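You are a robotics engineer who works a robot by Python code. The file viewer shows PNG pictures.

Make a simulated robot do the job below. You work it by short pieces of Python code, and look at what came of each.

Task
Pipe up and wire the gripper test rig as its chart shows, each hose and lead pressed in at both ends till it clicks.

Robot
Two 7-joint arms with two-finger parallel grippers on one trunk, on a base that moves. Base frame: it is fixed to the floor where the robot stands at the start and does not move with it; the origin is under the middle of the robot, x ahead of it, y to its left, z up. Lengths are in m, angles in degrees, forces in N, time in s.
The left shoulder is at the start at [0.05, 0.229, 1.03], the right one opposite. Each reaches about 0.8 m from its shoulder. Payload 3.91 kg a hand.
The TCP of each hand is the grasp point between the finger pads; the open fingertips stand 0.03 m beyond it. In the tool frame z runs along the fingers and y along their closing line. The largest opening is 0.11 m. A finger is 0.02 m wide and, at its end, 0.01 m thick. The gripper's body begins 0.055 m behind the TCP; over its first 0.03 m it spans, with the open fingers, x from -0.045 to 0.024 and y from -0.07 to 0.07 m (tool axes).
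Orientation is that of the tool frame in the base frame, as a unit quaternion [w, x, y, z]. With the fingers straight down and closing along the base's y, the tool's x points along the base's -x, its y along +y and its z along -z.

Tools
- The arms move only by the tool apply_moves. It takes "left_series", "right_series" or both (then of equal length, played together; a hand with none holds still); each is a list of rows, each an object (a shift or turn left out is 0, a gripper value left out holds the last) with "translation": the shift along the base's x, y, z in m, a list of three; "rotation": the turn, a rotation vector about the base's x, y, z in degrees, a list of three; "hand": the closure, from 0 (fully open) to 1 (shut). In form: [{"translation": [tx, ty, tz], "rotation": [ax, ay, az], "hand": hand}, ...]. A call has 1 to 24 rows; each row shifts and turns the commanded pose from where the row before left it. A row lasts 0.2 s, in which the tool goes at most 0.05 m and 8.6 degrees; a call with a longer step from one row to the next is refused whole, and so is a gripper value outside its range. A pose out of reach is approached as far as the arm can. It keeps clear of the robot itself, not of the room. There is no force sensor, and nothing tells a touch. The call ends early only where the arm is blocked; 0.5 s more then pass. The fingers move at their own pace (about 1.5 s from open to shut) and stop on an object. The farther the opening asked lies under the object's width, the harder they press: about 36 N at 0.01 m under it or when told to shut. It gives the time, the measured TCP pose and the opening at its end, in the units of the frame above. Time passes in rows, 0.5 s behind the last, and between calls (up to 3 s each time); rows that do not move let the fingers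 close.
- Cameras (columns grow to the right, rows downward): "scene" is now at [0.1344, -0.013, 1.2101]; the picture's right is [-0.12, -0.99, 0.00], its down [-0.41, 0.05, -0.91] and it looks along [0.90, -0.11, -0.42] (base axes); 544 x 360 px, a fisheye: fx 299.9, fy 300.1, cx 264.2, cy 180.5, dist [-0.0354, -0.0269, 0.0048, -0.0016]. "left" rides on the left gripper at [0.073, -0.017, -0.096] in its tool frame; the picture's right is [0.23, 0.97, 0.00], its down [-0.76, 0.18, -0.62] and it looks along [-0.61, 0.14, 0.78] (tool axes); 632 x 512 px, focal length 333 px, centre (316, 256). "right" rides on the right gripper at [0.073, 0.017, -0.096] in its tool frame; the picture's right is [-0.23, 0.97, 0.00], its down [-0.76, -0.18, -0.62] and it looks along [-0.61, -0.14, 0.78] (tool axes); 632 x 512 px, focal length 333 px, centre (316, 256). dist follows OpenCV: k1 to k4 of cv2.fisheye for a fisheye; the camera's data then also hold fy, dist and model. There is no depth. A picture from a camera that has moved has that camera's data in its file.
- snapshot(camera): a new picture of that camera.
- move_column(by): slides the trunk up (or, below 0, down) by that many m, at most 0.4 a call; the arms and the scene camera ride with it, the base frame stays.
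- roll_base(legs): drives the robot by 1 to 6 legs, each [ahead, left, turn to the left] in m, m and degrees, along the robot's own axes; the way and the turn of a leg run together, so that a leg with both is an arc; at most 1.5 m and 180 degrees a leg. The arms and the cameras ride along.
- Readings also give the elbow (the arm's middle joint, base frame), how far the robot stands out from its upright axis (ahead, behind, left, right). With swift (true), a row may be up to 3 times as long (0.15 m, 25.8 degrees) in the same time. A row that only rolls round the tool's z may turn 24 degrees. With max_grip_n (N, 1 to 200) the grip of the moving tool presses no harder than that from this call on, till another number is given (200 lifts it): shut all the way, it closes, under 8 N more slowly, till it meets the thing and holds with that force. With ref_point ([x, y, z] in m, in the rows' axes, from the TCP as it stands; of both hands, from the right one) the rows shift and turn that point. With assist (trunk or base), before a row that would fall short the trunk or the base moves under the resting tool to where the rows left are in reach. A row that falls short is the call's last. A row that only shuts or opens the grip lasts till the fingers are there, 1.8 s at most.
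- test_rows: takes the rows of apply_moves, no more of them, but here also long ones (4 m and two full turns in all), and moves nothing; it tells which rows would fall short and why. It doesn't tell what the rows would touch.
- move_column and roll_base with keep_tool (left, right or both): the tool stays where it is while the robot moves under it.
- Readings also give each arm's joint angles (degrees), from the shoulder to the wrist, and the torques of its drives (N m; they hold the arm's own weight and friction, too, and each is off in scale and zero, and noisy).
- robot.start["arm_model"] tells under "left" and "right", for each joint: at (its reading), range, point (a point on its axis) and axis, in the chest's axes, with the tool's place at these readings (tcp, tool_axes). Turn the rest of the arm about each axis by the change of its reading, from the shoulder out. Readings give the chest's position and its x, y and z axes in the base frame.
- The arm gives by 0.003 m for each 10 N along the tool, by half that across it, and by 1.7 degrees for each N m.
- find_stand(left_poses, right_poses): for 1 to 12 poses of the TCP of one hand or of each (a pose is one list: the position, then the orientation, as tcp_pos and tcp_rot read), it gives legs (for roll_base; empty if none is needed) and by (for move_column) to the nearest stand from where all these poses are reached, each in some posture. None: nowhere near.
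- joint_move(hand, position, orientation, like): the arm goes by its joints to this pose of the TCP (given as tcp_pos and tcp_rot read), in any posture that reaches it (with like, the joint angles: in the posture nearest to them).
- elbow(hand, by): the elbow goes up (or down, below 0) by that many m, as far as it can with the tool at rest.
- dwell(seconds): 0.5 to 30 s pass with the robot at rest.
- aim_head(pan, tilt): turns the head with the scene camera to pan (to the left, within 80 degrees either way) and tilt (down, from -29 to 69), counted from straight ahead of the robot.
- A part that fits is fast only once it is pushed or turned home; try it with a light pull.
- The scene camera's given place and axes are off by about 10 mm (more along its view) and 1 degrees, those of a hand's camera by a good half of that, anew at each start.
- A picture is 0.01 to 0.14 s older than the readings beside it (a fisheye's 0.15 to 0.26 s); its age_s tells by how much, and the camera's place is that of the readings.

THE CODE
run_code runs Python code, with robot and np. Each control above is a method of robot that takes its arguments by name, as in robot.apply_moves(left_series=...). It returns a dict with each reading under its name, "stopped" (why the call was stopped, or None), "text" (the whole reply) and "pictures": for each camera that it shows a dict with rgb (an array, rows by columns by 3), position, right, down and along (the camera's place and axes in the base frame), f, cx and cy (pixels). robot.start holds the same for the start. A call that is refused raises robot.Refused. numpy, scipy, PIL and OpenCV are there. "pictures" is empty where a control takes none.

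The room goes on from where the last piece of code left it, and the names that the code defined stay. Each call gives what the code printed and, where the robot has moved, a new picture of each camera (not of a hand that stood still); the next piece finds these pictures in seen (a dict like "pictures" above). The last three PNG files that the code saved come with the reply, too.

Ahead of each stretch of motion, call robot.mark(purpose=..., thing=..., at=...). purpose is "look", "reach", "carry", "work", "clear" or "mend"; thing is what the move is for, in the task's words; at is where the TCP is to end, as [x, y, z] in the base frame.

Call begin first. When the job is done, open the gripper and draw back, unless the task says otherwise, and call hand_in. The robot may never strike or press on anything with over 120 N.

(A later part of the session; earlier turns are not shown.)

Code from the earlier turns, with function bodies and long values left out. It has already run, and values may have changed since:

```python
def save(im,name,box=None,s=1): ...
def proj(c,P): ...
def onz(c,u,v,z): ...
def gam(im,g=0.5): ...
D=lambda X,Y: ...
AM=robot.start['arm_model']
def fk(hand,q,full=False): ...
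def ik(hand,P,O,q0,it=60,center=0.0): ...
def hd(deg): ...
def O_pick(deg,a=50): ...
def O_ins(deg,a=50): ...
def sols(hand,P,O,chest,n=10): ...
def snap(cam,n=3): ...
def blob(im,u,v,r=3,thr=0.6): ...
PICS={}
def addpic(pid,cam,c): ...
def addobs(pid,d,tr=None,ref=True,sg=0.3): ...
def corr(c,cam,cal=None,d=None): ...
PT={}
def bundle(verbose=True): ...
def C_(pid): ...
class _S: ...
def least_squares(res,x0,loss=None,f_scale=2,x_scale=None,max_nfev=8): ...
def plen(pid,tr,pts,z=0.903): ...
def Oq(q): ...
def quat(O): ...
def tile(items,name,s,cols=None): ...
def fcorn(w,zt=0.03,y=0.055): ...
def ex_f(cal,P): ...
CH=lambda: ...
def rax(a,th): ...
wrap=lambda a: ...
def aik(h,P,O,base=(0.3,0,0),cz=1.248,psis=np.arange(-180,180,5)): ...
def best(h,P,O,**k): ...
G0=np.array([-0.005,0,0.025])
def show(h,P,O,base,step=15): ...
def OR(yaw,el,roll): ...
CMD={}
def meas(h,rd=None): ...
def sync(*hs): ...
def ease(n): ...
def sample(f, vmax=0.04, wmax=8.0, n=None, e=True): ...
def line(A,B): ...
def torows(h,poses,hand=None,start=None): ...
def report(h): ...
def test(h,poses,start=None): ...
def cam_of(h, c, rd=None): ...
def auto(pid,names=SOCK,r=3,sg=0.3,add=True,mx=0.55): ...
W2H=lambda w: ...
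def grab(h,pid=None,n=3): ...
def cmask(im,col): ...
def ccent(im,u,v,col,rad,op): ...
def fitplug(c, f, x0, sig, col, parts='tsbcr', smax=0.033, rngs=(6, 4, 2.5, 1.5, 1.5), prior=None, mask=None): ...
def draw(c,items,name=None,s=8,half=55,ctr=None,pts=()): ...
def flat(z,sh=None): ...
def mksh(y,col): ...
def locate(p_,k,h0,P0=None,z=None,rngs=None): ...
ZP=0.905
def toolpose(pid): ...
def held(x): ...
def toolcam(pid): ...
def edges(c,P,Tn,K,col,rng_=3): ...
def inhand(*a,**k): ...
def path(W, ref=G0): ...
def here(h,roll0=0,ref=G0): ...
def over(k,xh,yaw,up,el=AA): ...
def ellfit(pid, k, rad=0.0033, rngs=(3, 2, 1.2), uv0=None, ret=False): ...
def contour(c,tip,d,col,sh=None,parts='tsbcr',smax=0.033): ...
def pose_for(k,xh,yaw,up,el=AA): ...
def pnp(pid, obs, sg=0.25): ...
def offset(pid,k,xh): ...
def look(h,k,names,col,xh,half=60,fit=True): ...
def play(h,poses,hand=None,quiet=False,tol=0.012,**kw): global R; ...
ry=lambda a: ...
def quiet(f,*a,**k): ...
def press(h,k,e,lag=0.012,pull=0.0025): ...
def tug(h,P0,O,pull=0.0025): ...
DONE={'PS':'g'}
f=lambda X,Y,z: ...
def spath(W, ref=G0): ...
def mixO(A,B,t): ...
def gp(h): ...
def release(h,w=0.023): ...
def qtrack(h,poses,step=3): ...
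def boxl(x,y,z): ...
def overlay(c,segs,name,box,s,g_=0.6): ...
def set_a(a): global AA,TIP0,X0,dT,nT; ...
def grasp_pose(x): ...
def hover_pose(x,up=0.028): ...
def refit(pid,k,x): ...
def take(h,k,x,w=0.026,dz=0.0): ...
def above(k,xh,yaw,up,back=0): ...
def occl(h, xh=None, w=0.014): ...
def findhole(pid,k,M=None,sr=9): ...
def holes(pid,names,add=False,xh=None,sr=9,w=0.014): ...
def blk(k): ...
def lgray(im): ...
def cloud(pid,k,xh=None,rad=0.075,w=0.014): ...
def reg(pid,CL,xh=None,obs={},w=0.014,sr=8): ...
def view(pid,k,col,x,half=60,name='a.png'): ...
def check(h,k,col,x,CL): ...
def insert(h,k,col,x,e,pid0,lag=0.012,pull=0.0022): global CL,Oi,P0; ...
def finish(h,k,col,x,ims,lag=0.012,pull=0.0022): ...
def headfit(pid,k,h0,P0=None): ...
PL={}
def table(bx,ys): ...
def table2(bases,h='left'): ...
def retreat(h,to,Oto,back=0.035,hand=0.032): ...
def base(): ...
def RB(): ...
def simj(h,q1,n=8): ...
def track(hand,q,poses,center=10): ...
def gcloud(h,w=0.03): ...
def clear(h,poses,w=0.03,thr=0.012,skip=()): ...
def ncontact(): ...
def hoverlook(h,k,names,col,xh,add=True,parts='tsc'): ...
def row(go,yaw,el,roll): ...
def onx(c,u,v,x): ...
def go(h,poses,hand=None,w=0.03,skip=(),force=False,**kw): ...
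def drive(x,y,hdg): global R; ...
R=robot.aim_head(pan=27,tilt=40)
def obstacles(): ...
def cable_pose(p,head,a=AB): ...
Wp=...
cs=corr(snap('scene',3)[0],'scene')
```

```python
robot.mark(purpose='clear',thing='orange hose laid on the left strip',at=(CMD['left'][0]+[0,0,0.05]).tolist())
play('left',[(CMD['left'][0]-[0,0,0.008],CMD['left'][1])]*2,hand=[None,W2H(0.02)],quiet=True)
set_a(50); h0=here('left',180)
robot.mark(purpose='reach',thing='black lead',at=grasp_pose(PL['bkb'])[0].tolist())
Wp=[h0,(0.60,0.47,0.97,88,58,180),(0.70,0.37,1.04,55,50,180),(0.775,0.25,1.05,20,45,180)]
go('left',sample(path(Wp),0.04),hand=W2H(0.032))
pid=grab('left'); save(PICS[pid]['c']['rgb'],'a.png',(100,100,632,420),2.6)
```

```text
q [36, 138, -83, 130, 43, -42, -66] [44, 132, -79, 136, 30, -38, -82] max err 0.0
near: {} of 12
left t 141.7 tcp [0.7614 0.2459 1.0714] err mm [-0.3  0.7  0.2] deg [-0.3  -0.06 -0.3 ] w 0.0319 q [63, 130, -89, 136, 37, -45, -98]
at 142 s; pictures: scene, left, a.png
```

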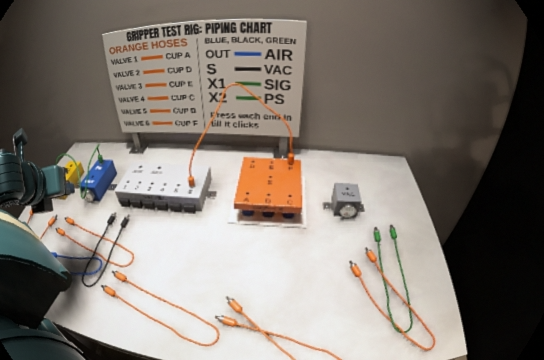

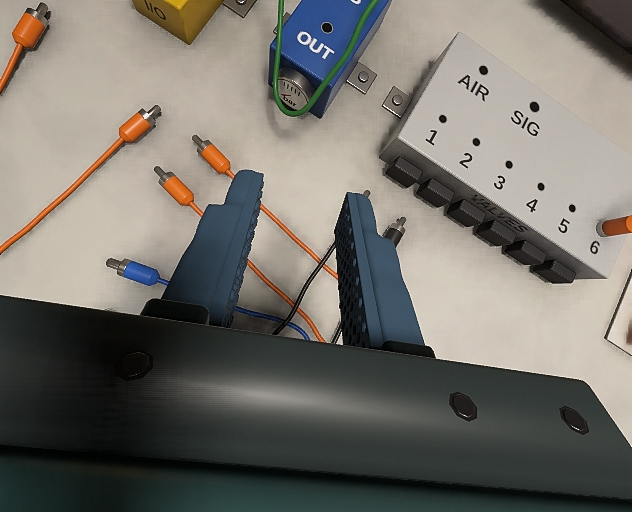

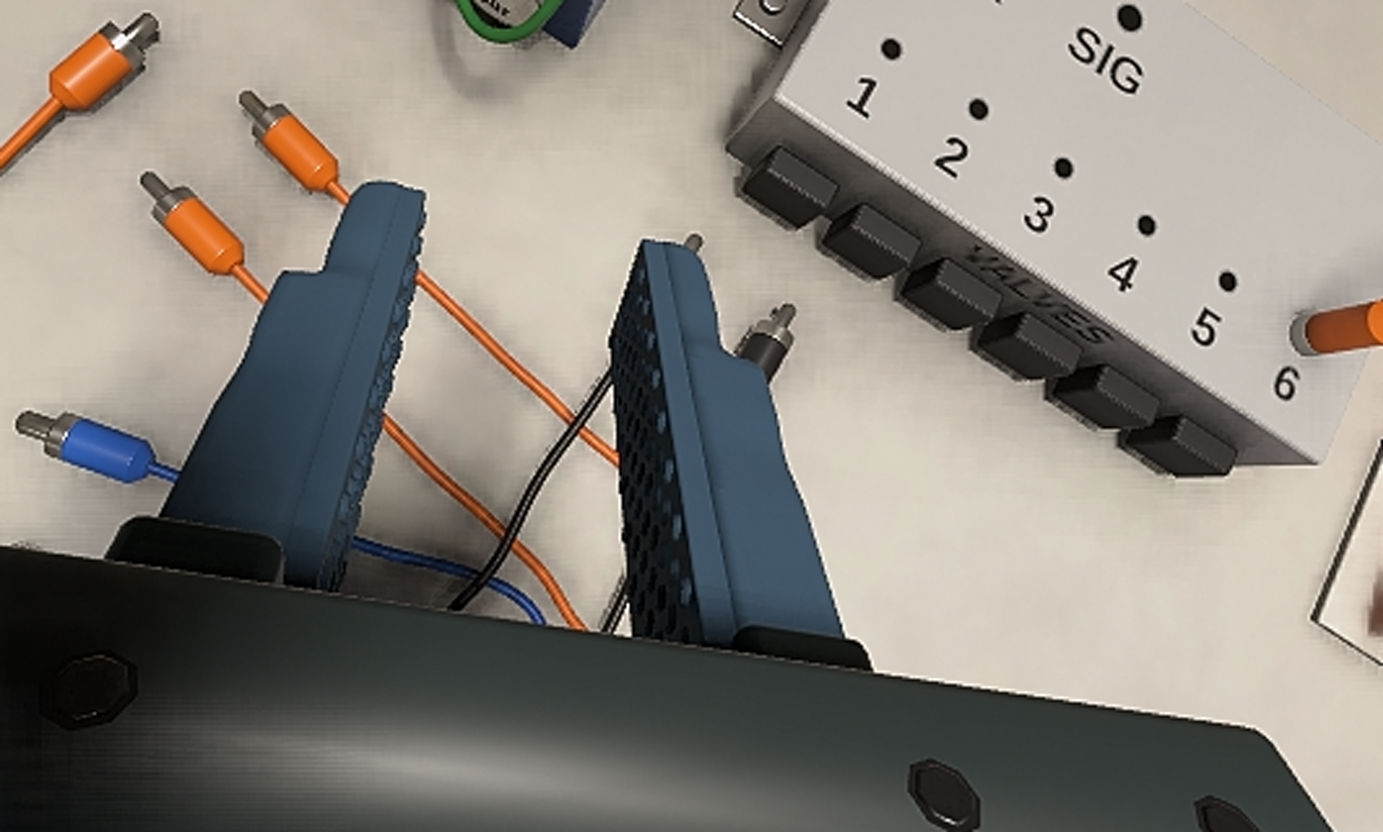

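```python
holes(pid,['V1','V2','V3','V4','V5','AIR','SIG','OUT'],True,w=0.032); quiet(bundle)
PL['o6a'],i_=headfit(pid,'o6a',-15,onz(C_(pid),134,127,ZP)); print(PL['o6a'],i_['rms'],i_['n'])
PL['o6b'],i_=headfit(pid,'o6b',10,onz(C_(pid),26,33,ZP)); print(PL['o6b'],i_['rms'],i_['n'])
for k in('o1a','o1b','bla'): PL[k],i_=refit(pid,k,PL[k])
gh,Oh=hover_pose(PL['bkb'])
go('left',sample(spath([gp('left'),(gh+[-0.008,0.002,0.04],mixO(gp('left')[1],Oh,0.9)),(gh,Oh)]),0.035))
pid=grab('left'); xg,info=refit(pid,'bkb',PL['bkb'])
```

```text
l66 V1:d[-1.1, 2.9] sc1.00 rms0.17 n36; V2:d[-1.0, 2.9] sc1.00 rms0.17 n36; V3:d[-1.1, 2.6] sc1.00 rms0.13 n36; V4:d[-1.1, 2.5] sc1.00 rms0.14 n36; V5:d[-1.1, 2.6] sc1.00 rms0.14 n36; AIR:d[-1.1, 3.1] sc1.00 rms0.15 n36; SIG:d[-1.2, 2.9] sc1.00 rms0.15 n36; OUT:d[-0.9, 3.7] sc1.00 rms0.21 n36
[ 0.755   0.4163 -9.9083] 0.18 24.4
[0.8217 0.5053 6.9385] 0.25 31.6
o1a [ 0.8196  0.3341 74.2294] rms 0.15 n 71.0
o1b [ 0.7811  0.3449 74.1197] rms 0.17 n 72.0
bla [ 0.7109  0.3344 98.6723] rms 0.14 n 72.0
q [50, 115, -94, 123, -1, -26, -74] [44, 108, -95, 117, -20, -26, -57] max err 0.0
near: {} of 6
left t 143.3 tcp [0.8236 0.2129 0.9516] err mm [ 1.3 -0.5 -1.6] deg [-0.2  -0.05 -0.24] w 0.0319 q [80, 112, -120, 117, 1, -23, -89] 
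bkb [ 0.8385  0.2117 -3.0835] rms 0.22 n 68.9
at 143 s; pictures: scene, left, a.png
```

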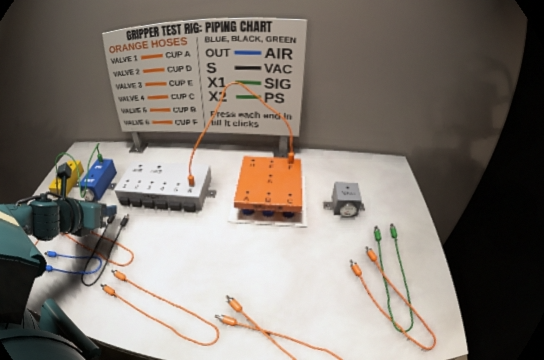

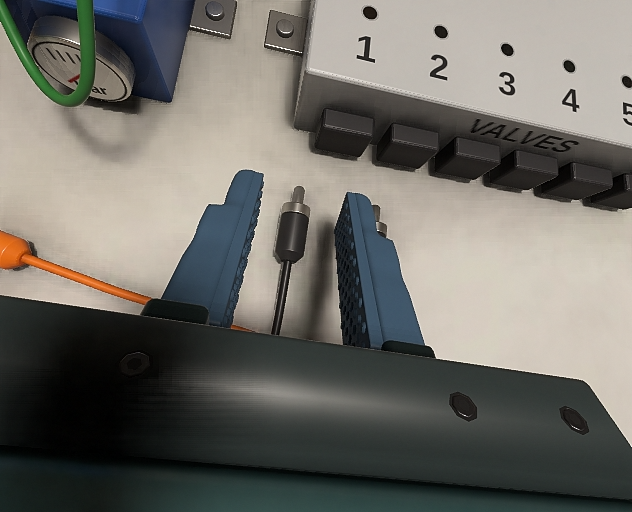

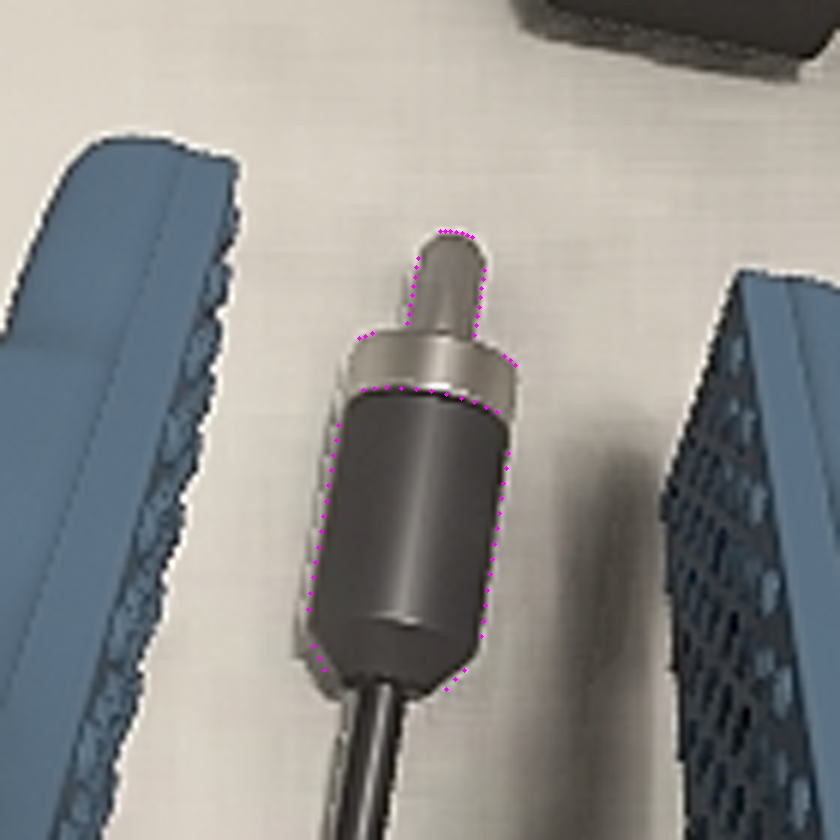

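```python
xh=take('left','bkb',xg,dz=0.001); xh[2]=0.5*(xh[2]+ncontact())
YV=-25
Wp=[here('left',180),(0.825,0.21,0.98,-5,42,175),(0.82,0.17,1.07,-10,44,150),(0.83,0.05,1.11,-22,46,100),(0.82,-0.12,1.08,-35,48,50),(0.80,-0.27,1.03,-35,50,12)]
Wq=[row(above('VAC',xh,YV,0.04,0.05)[0],YV,50,0),row(above('VAC',xh,YV,0.018,0.003)[0],YV,50,0),row(above('VAC',xh,YV,0.004)[0],YV,50,0)]
poses=sample(path(Wp+Wq),0.035); qtrack('left',poses,3); clear('left',poses,0.014); t=test('left',poses)
```

```text
left t 145.1 tcp [0.8217 0.214  0.9274] err mm [-0.1  1.4  1.2] deg [-0.04  0.2  -0.35] w 0.0125 q [85, 110, -128, 114, -6, -24, -83] 
l68 in hand d,y,n mm [ 43.22   0.36 -21.89] yaw,pitch [0.53 0.09] rms 0.19 36.1
nominal [ 43.3   0.  -20.2]
([45, 120, -87, 124, 4, -19, -73], 0.0)
([31, 132, -65, 132, 35, -13, -68], 0.0)
([37, 127, -56, 134, 66, -24, -70], 0.0)
([48, 110, -52, 136, 68, -44, -47], 0.0)
([48, 87, -47, 137, 59, -61, -15], 0.0)
([55, 62, -56, 133, 47, -78, 17], 0.0)
([64, 43, -72, 124, 38, -83, 51], 0.0)
([70, 33, -77, 103, 37, -79, 68], 0.0)
([68, 26, -77, 83, 36, -69, 61], 0.0)
([68, 26, -77, 83, 36, -69, 61], 0.0)
near: {} of 27
every row is in reach
at 145 s; pictures: scene, left, a.png
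```

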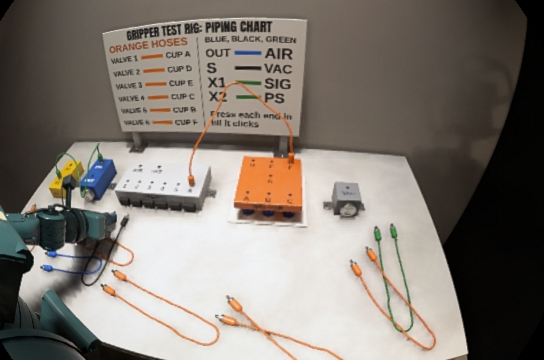

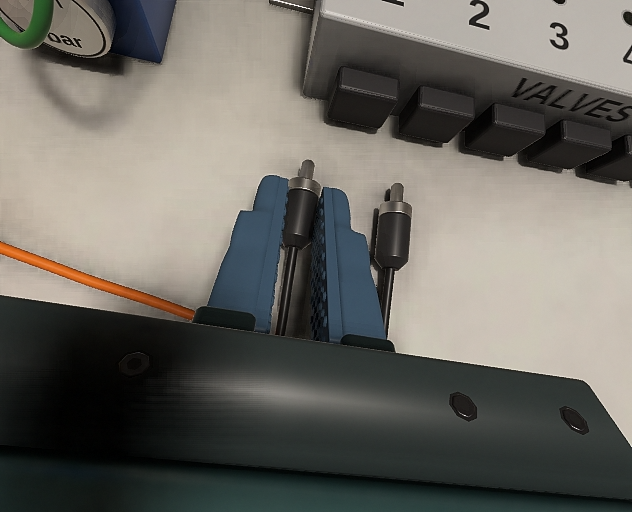

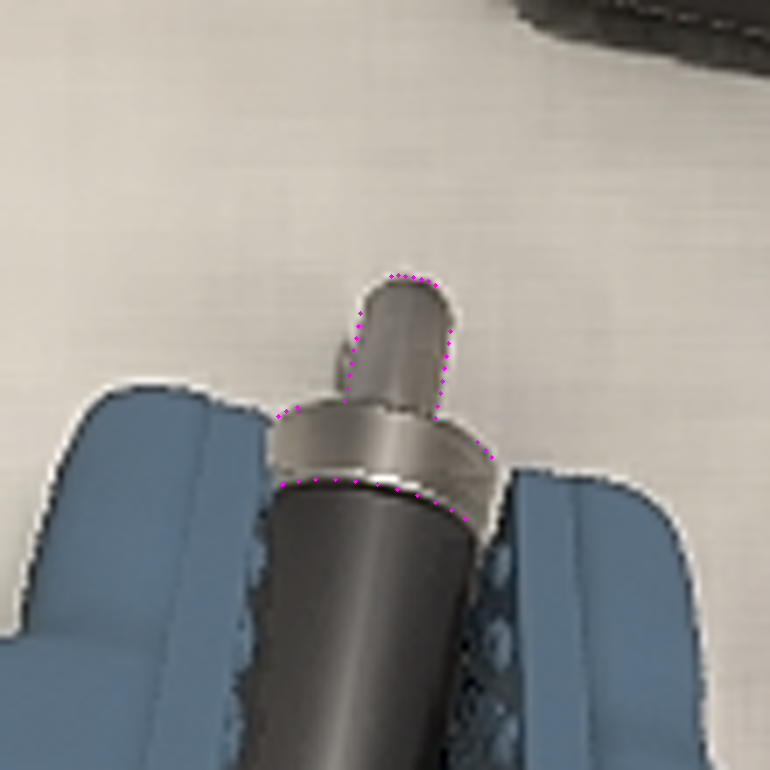

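```python
robot.mark(purpose='carry',thing='black lead to VAC',at=poses[-1][0].tolist())
play('left',poses[:17])
save(snap('scene',1)[0]['rgb'],'a.png',(0,150,300,360),4)
```

```text
left t 149.0 tcp [ 0.8047 -0.1206  1.0922] err mm [ 0.   1.3 -0.1] deg [-0.16 -0.49 -0.04] w 0.0125 q [58, 71, -59, 135, 50, -71, 8]
at 149 s; pictures: scene, left, a.png
```

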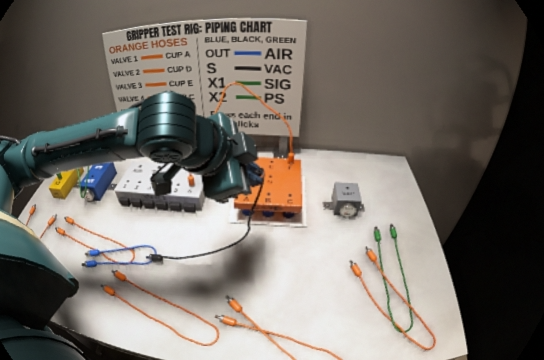

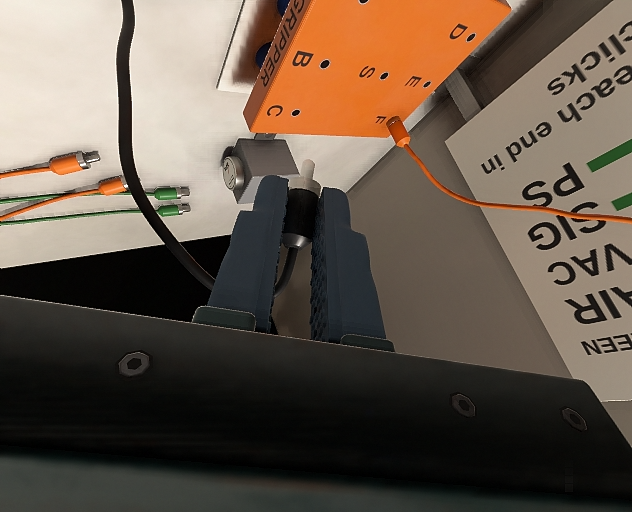

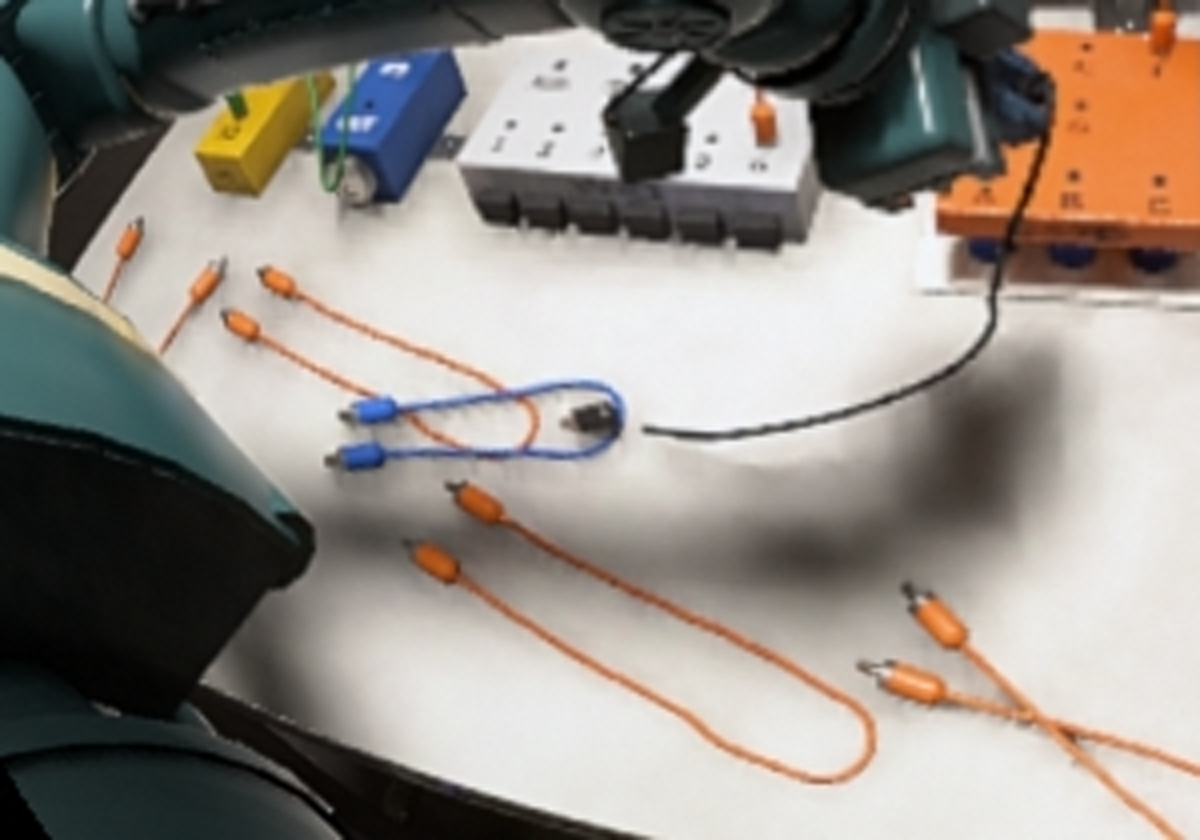

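```python
c,_=snap('scene',4); save(gam(c['rgb'],0.8),'a.png',None,2.5)
save(gam(c['rgb'],0.7),'b.png',(130,150,380,330),5)
cl,_=snap('left',3); save(gam(cl['rgb'],0.7),'c.png',None,1.6)
print(np.round([p[0] for p in poses],3))
```

```text
[[ 0.818  0.213  0.943]
 [ 0.812  0.212  0.977]
 [ 0.809  0.211  1.012]
 [ 0.807  0.202  1.045]
 [ 0.806  0.188  1.074]
 [ 0.806  0.173  1.092]
 [ 0.807  0.155  1.104]
 [ 0.81   0.135  1.114]
 [ 0.813  0.114  1.122]
 [ 0.815  0.091  1.127]
 [ 0.816  0.066  1.129]
 [ 0.816  0.039  1.127]
 [ 0.815  0.008  1.123]
 [ 0.813 -0.026  1.116]
 [ 0.811 -0.059  1.108]
 [ 0.808 -0.092  1.1  ]
 [ 0.805 -0.122  1.092]
 [ 0.8   -0.153  1.083]
 [ 0.795 -0.186  1.072]
 [ 0.789 -0.218  1.061]
 [ 0.785 -0.25   1.049]
 [ 0.795 -0.27   1.042]
 [ 0.823 -0.282  1.039]
 [ 0.856 -0.293  1.035]
 [ 0.888 -0.306  1.028]
 [ 0.915 -0.319  1.012]
 [ 0.919 -0.321  0.996]]
at 150 s; pictures: a.png, b.png, c.png
```

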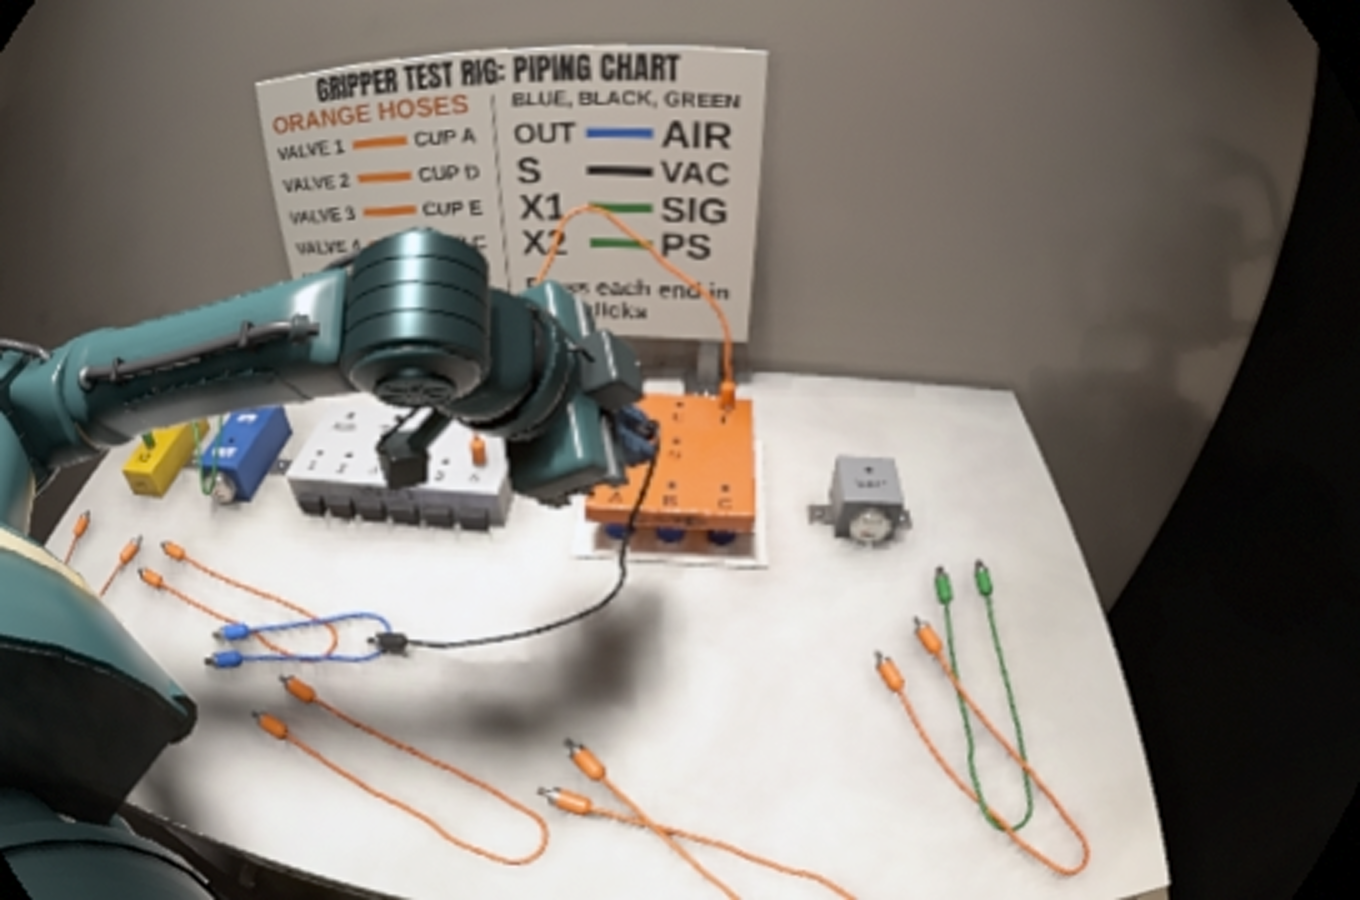

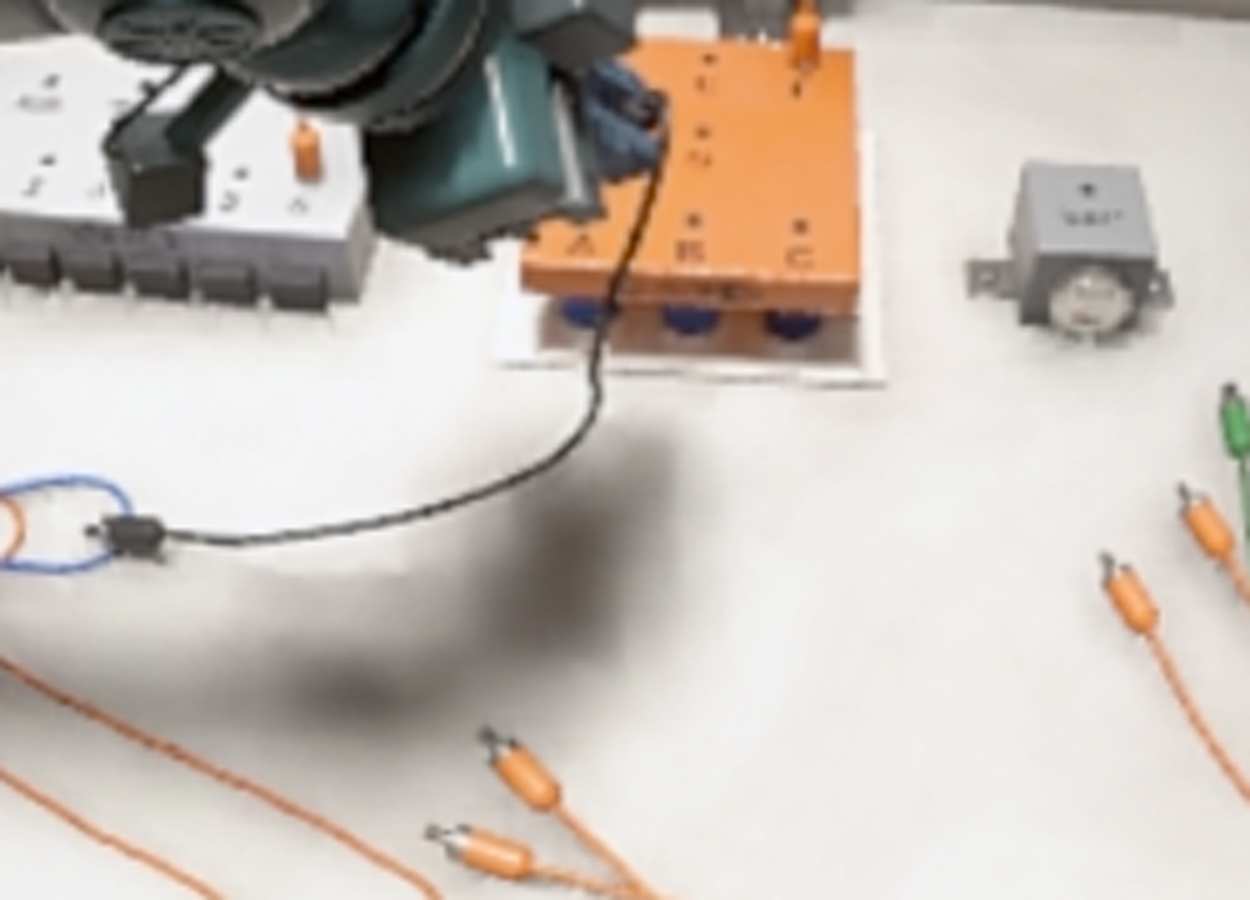

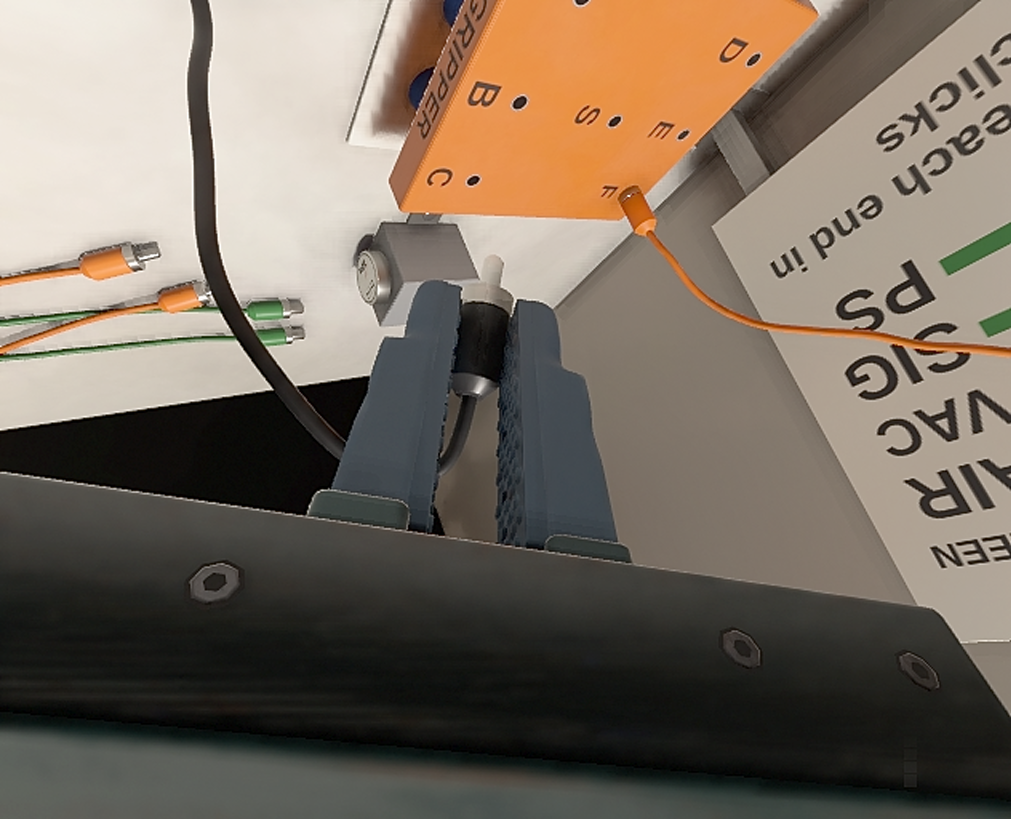

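```python
robot.mark(purpose='carry',thing='black hose plug to VAC',at=poses[-1][0].tolist())
play('left',poses[17:])
pid,x,e=hoverlook('left','VAC',['VAC'],'k',xh)
```

```text
left t 152.3 tcp [ 0.9196 -0.3203  0.9937] err mm [ 0.3  0.4 -1.9] deg [ 0.12 -0.01  0.34] w 0.0125 q [56, 21, -59, 82, 26, -74, 51] 
l69 in hand d,y,n mm [ 43.17   0.43 -21.59] yaw,pitch [0.63 0.11] rms 0.17 38.0
l69 VAC:d[-1.9, 2.3] sc0.92 rms0.08 n14
dp [-0.1  0.6 -0.6] {'VAC': [0.0, -0.0]}
tip-hole mm [1.09 1.3  1.24] tool-cmd [ 0.66  1.05 -2.24] axis [ 0.003  0.014 -1.   ]
at 152 s; pictures: scene, left, a.png
```

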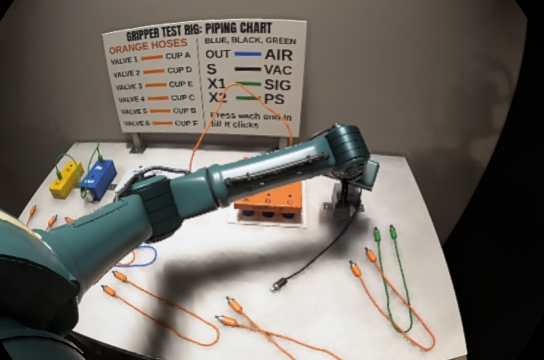

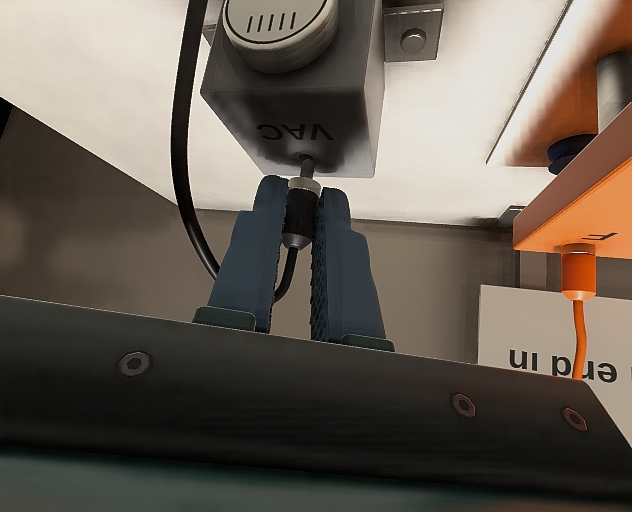

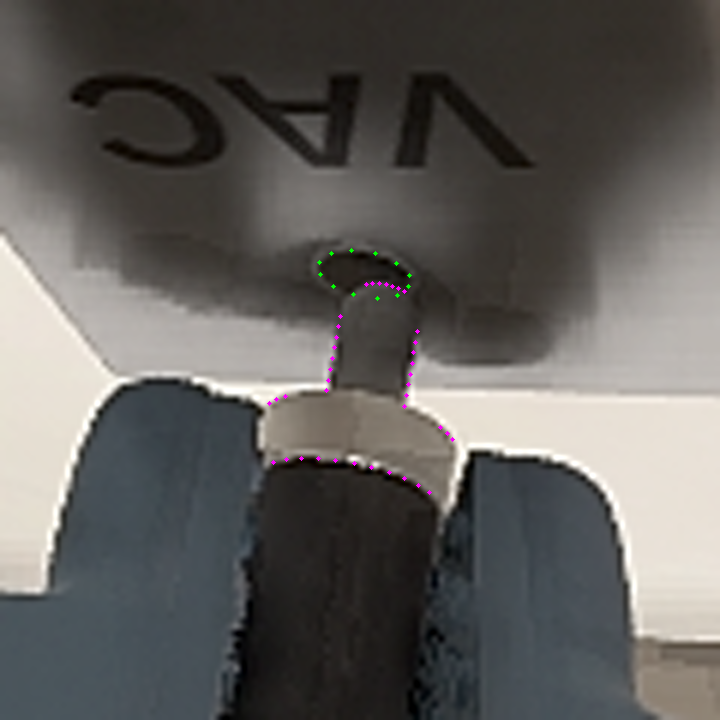

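```python
ok=insert('left','VAC','k',x,e,pid,lag=0.011,pull=0.002); print(ok,DONE)
```

```text
left t 153.4 tcp [ 0.9192 -0.3216  0.9898] err mm [0.9 0.4 0.9] deg [ 0.09 -0.36  0.12] w 0.0125 q [57, 21, -61, 82, 26, -73, 51] 
reg [-0.3  1.3 -0.4] [ 0.02 -0.03  0.04] n 334/365 rms 0.24
slip -0.06 tip-hole mm [-0.53  0.17 -2.2 ] tool-cmd [-0.02  1.23  0.93] axis [ 0.008  0.015 -1.   ]
left t 154.3 tcp [ 0.9171 -0.3214  0.9816] err mm [-1.2  0.6  8.4] deg [-0.19 -1.22  0.28] w 0.0125 q [56, 21, -61, 81, 25, -72, 51] 
[6.08, -0.15, 2.31, 0.6, 1.04, -0.07, -0.02]
reg [ 1.   0.6 -0.8] [0.   0.01 0.01] n 218/222 rms 0.20
slip -0.10 tip-hole mm [  0.51  -0.17 -11.04] tool-cmd [0.92 0.85 7.72] axis [ 0.01   0.016 -1.   ]
left t 155.0 tcp [ 0.9173 -0.3214  0.9818] err mm [-1.   0.6 -4.4] deg [0.3  0.1  0.29] w 0.0125 q [56, 21, -61, 81, 26, -73, 51] 
[17.51, 0.37, 8.12, 4.42, -0.9, 0.64, -0.06]
reg [ 1.   1.  -0.3] [ 0.01 -0.    0.02] n 220/227 rms 0.18
slip -0.09 tip-hole mm [  0.35  -0.05 -10.99] tool-cmd [ 1.17  0.92 -5.03] axis [ 0.     0.017 -1.   ]
HOLDS
True {'PS': 'g', 'X2': 'g', 'F': 'o', 'V6': 'o', 'VAC': 'k'}
at 155 s; pictures: scene, left, a.png
```

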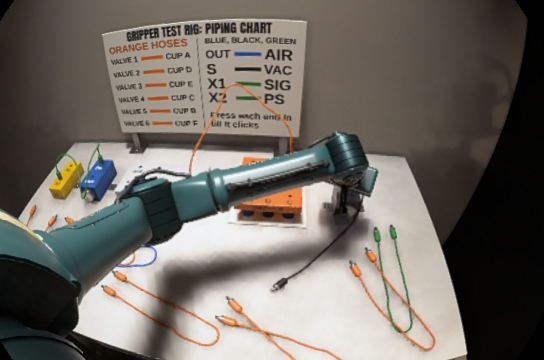

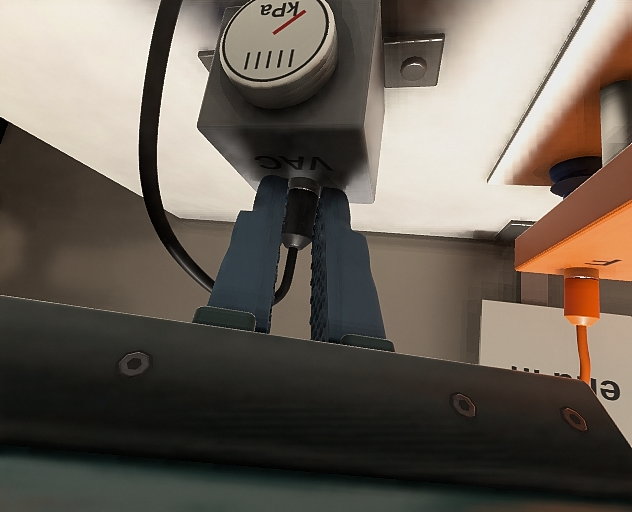

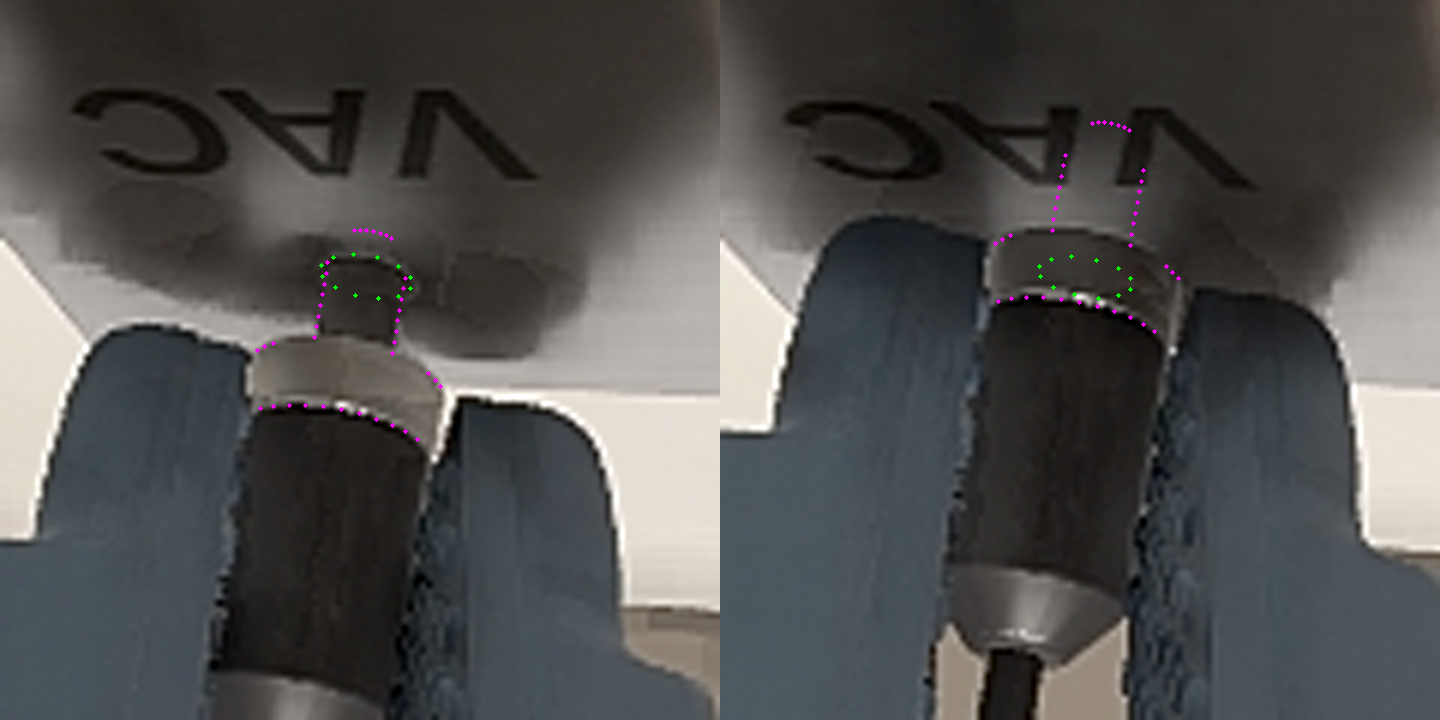

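```python
c,_=snap('scene',4); cs=corr(c,'scene'); save(gam(c['rgb'],0.7),'a.png',(220,170,400,340),6)
print(R['text'])
```

```text
t: 155.0
left_tcp_pos: [0.9173, -0.3214, 0.9818]
left_tcp_rot: [0.333, 0.202, 0.919, -0.071]
left_gripper_width: 0.0125
left_joint angles: [56.1, 21.0, -60.6, 81.1, 25.7, -72.6, 51.3]
left_joint torques: [17.51, 0.37, 8.12, 4.42, -0.9, 0.64, -0.06]
left_elbow: [0.7101, 0.0091, 1.0929]
right_tcp_pos: [0.4146, -0.7266, 1.1783]
right_tcp_rot: [0.275, 0.398, 0.866, -0.126]
right_gripper_width: 0.0323
right_joint angles: [74.1, 111.3, -59.2, 132.3, 78.6, -74.4, 50.4]
right_joint torques: [2.32, 1.96, 5.94, -1.19, -0.37, 0.28, -0.01]
right_elbow: [0.0435, -0.6178, 1.289]
left joints allow a turn about the tool's z of: [270.0, -170.0]
trunk travel left (down, up): [-0.471, 0.032]
robot x, y, heading: [0.2982, -0.1596, -24.9]
stands out: [0.657, 0.295, 0.397, 0.589]
chest position: [0.3019, -0.16, 1.2523]
chest axes: [[0.9102, -0.4142, -0.0008], [0.4142, 0.9102, -0.0001], [0.0007, -0.0002, 1.0]]
head pan, tilt: [27.0, 40.0]
at 155 s; pictures: a.png
```

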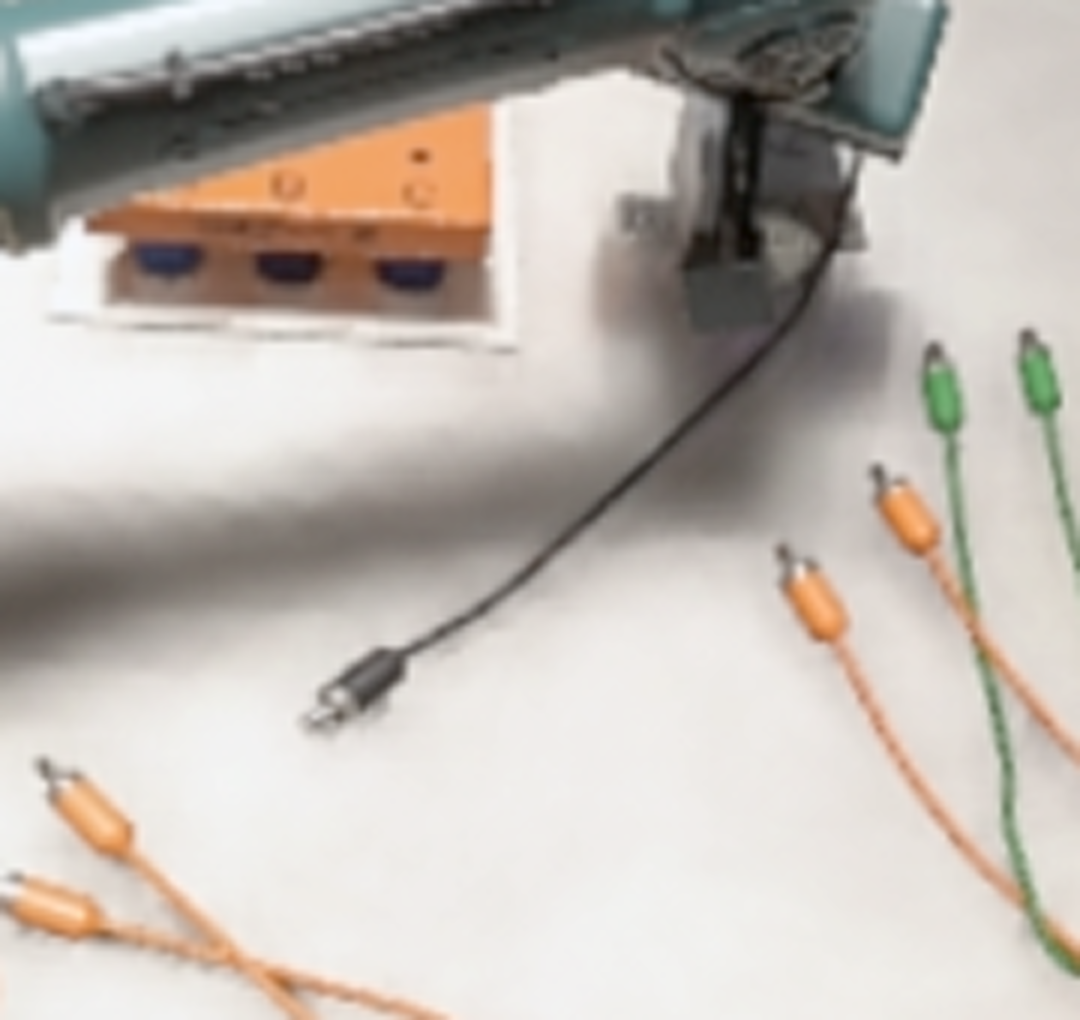

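```python
pb=onz(cs,220+370/6-.5,170+678/6-.5,ZP); pt_=onz(cs,220+312/6-.5,170+718/6-.5,ZP); print(pb,pt_,np.degrees(np.arctan2(*(pt_-pb)[1::-1])))
xg=np.array([pb[0],pb[1],np.degrees(np.arctan2(*(pt_-pb)[1::-1]))])
np.set_printoptions(suppress=True,linewidth=200)
print(AM['left']['range'])
for h in('left','right'):
  for a in(50,42,35,30):
    set_a(a); P,O=grasp_pose(xg); s=aik(h,P,O,base=base())
    print(h,a,len(s))
    if len(s): print(np.round(s[np.argsort(-s[:,7])[:3]]).astype(int))
set_a(50)
print(G0)
```

```text
[ 0.7201 -0.1861  0.905 ] [ 0.7051 -0.1689  0.905 ] 131.2755136104742
[[-66.0, 170.0], [-23.0, 147.0], [-147.0, 147.0], [2.0, 144.0], [-164.0, 164.0], [-115.0, 115.0], [-172.0, 172.0]]
left 50 20
[[  87    7 -130   60  128 -101   19   14  125]
 [  89    5 -134   60  132  -99   17   13  130]
 [  85    9 -125   60  124 -103   20   12  120]]
left 42 24
[[  89   13 -125   70  122  -94   24   21  120]
 [  86   15 -121   70  118  -97   26   18  115]
 [  86   15 -121   70  -62   97 -154   18  115]]
left 35 28
[[  89   18 -121   78  115  -90   29   25  115]
 [  87   20 -116   78  111  -93   30   22  110]
 [  87   20 -116   78  -69   93 -150   22  110]]
left 30 30
[[  88   23 -116   84  109  -88   33   27  110]
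 [  91   21 -121   84  113  -85   31   26  115]
 [  88   23 -116   84  -71   88 -147   25  110]]
right 50 0
right 42 44
[[  70  -17  -91   32  -64   89 -110    6   80]
 [  70  -17  -91   32  116  -89   70    6   80]
 [  68  -17  -87   32  -69   91 -110    6   75]]
right 35 48
[[  71  -13  -91   43  109  -85   77   10   80]
 [  71  -13  -91   43  -71   85 -103   10   80]
 [  69  -13  -87   43  -75   87 -102   10   75]]
right 30 51
[[ 71 -12 -91  49 -75  83 -98  11  80]
 [ 71 -12 -91  49 105 -83  82  11  80]
 [ 69 -12 -87  49 -80  85 -98  11  75]]
[-0.005  0.     0.025]
at 155 s; pictures: none, as the robot has not moved
```

```python
g,O=gp('left'); set_a(42); Ph,Oh=hover_pose(xg); print(g,Ph)
poses=sample(spath([(g,O),(g-O[:,2]*0.04+[0,0,0.004],O),(np.array([0.86,-0.28,1.05]),mixO(O,Oh,0.2)),(np.array([0.77,-0.22,1.02]),mixO(O,Oh,0.7)),(Ph,Oh)]),0.04)
qtrack('left',poses,2); clear('left',poses,0.032,skip=())
t=robot.test_rows(left_series=torows('left',poses)); print(t['text'],len(poses))
```

```text
[ 0.9363 -0.3304  0.9702] [ 0.7213 -0.1874  0.9334]
([63, 27, -65, 93, 35, -82, 56], 0.0)
([80, 33, -78, 98, 62, -88, 57], 0.0)
([92, 32, -92, 95, 83, -88, 53], 0.0)
([96, 29, -99, 90, 98, -92, 46], 0.0)
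([95, 25, -105, 85, 108, -98, 39], 0.0)
([86, 20, -109, 76, 111, -103, 32], 0.0)
([84, 18, -110, 73, 111, -104, 30], 0.0)
near: {('fing', 'plugVAC'): (10.4, 0)} of 13
every row is in reach 13
at 155 s; pictures: scene
```

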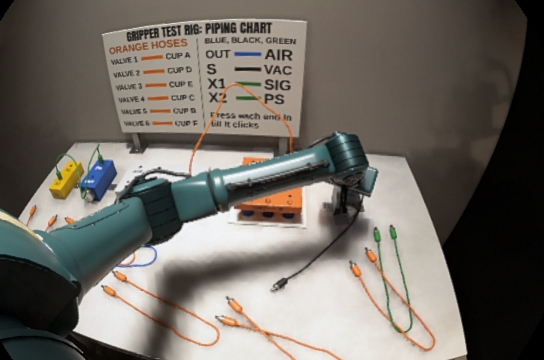

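```python
release('left')
poses=sample(spath([(g,O),(g-O[:,2]*0.05+[0,0,0.002],O),(np.array([0.855,-0.28,1.05]),mixO(O,Oh,0.2)),(np.array([0.77,-0.22,1.02]),mixO(O,Oh,0.7)),(Ph,Oh)]),0.04)
robot.mark(purpose='reach',thing='other plug of the black hose',at=grasp_pose(xg)[0].tolist())
play('left',poses,hand=[None,None]+[W2H(0.032)]*(len(poses)-2))
pid=grab('left'); xg,info=refit(pid,'bka',xg)
```

```text
left t 158.9 tcp [ 0.7304 -0.1954  0.9563] err mm [0.5 1.8 1. ] deg [ 0.26 -0.27 -0.15] w 0.0325 q [77, 20, -98, 73, 102, -111, 32] 
bka [  0.7189  -0.1852 142.6206] rms 0.43 n 18.5
at 159 s; pictures: scene, left, a.png
```

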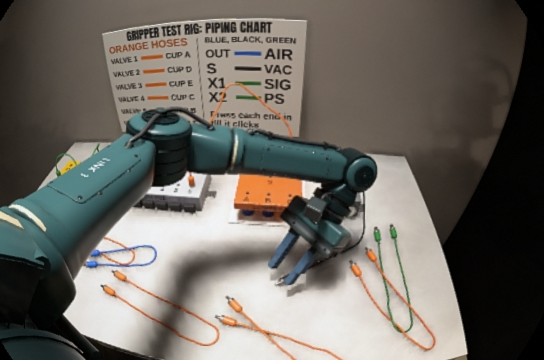

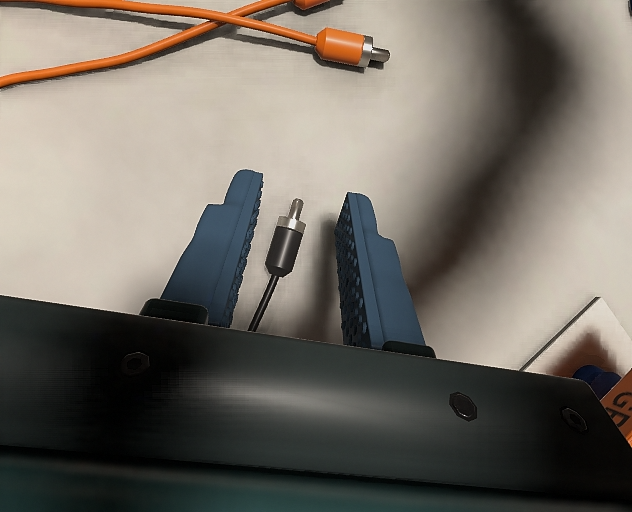

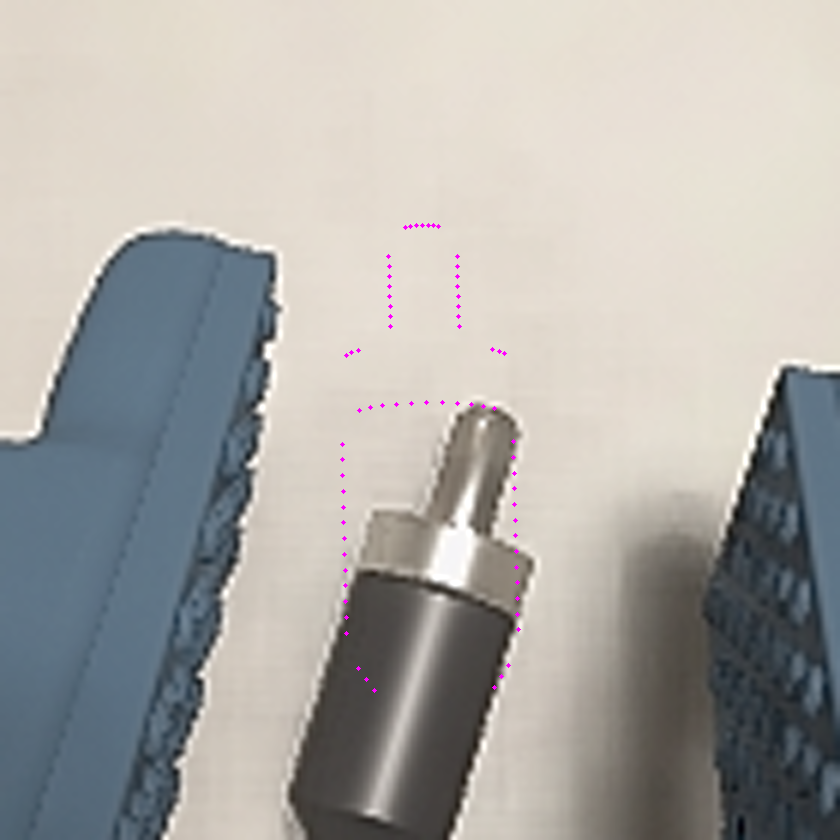

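```python
def refit2(pid,k,ub,ut):
    c=C_(pid); pb=onz(c,*ub,ZP); pt=onz(c,*ut,ZP); h0=np.degrees(np.arctan2(*(pt-pb)[1::-1]))
    return refit(pid,k,np.array([pb[0],pb[1],h0]))
xg,info=refit2(pid,'bka',(285,251),(298,202))
P,O=grasp_pose(xg); ps=sample(line(CMD['left'],(P+[0,0,.001],O)),0.013); qtrack('left',ps,1); print(robot.test_rows(left_series=torows('left',ps))['text']); clear('left',ps,0.026)
```

```text
bka [  0.728   -0.1959 124.3851] rms 0.27 n 72.0
([82, 18, -108, 71, 109, -105, 28], 0.0)
([82, 16, -110, 69, 109, -105, 25], 0.0)
([81, 14, -111, 67, 107, -105, 23], 0.0)
([81, 13, -111, 66, 106, -105, 21], 0.0)
([81, 13, -111, 66, 106, -105, 21], 0.0)
every row is in reach
near: {('fing', 'table'): (1.3, 3)} of 4
at 159 s; pictures: scene, a.png
```

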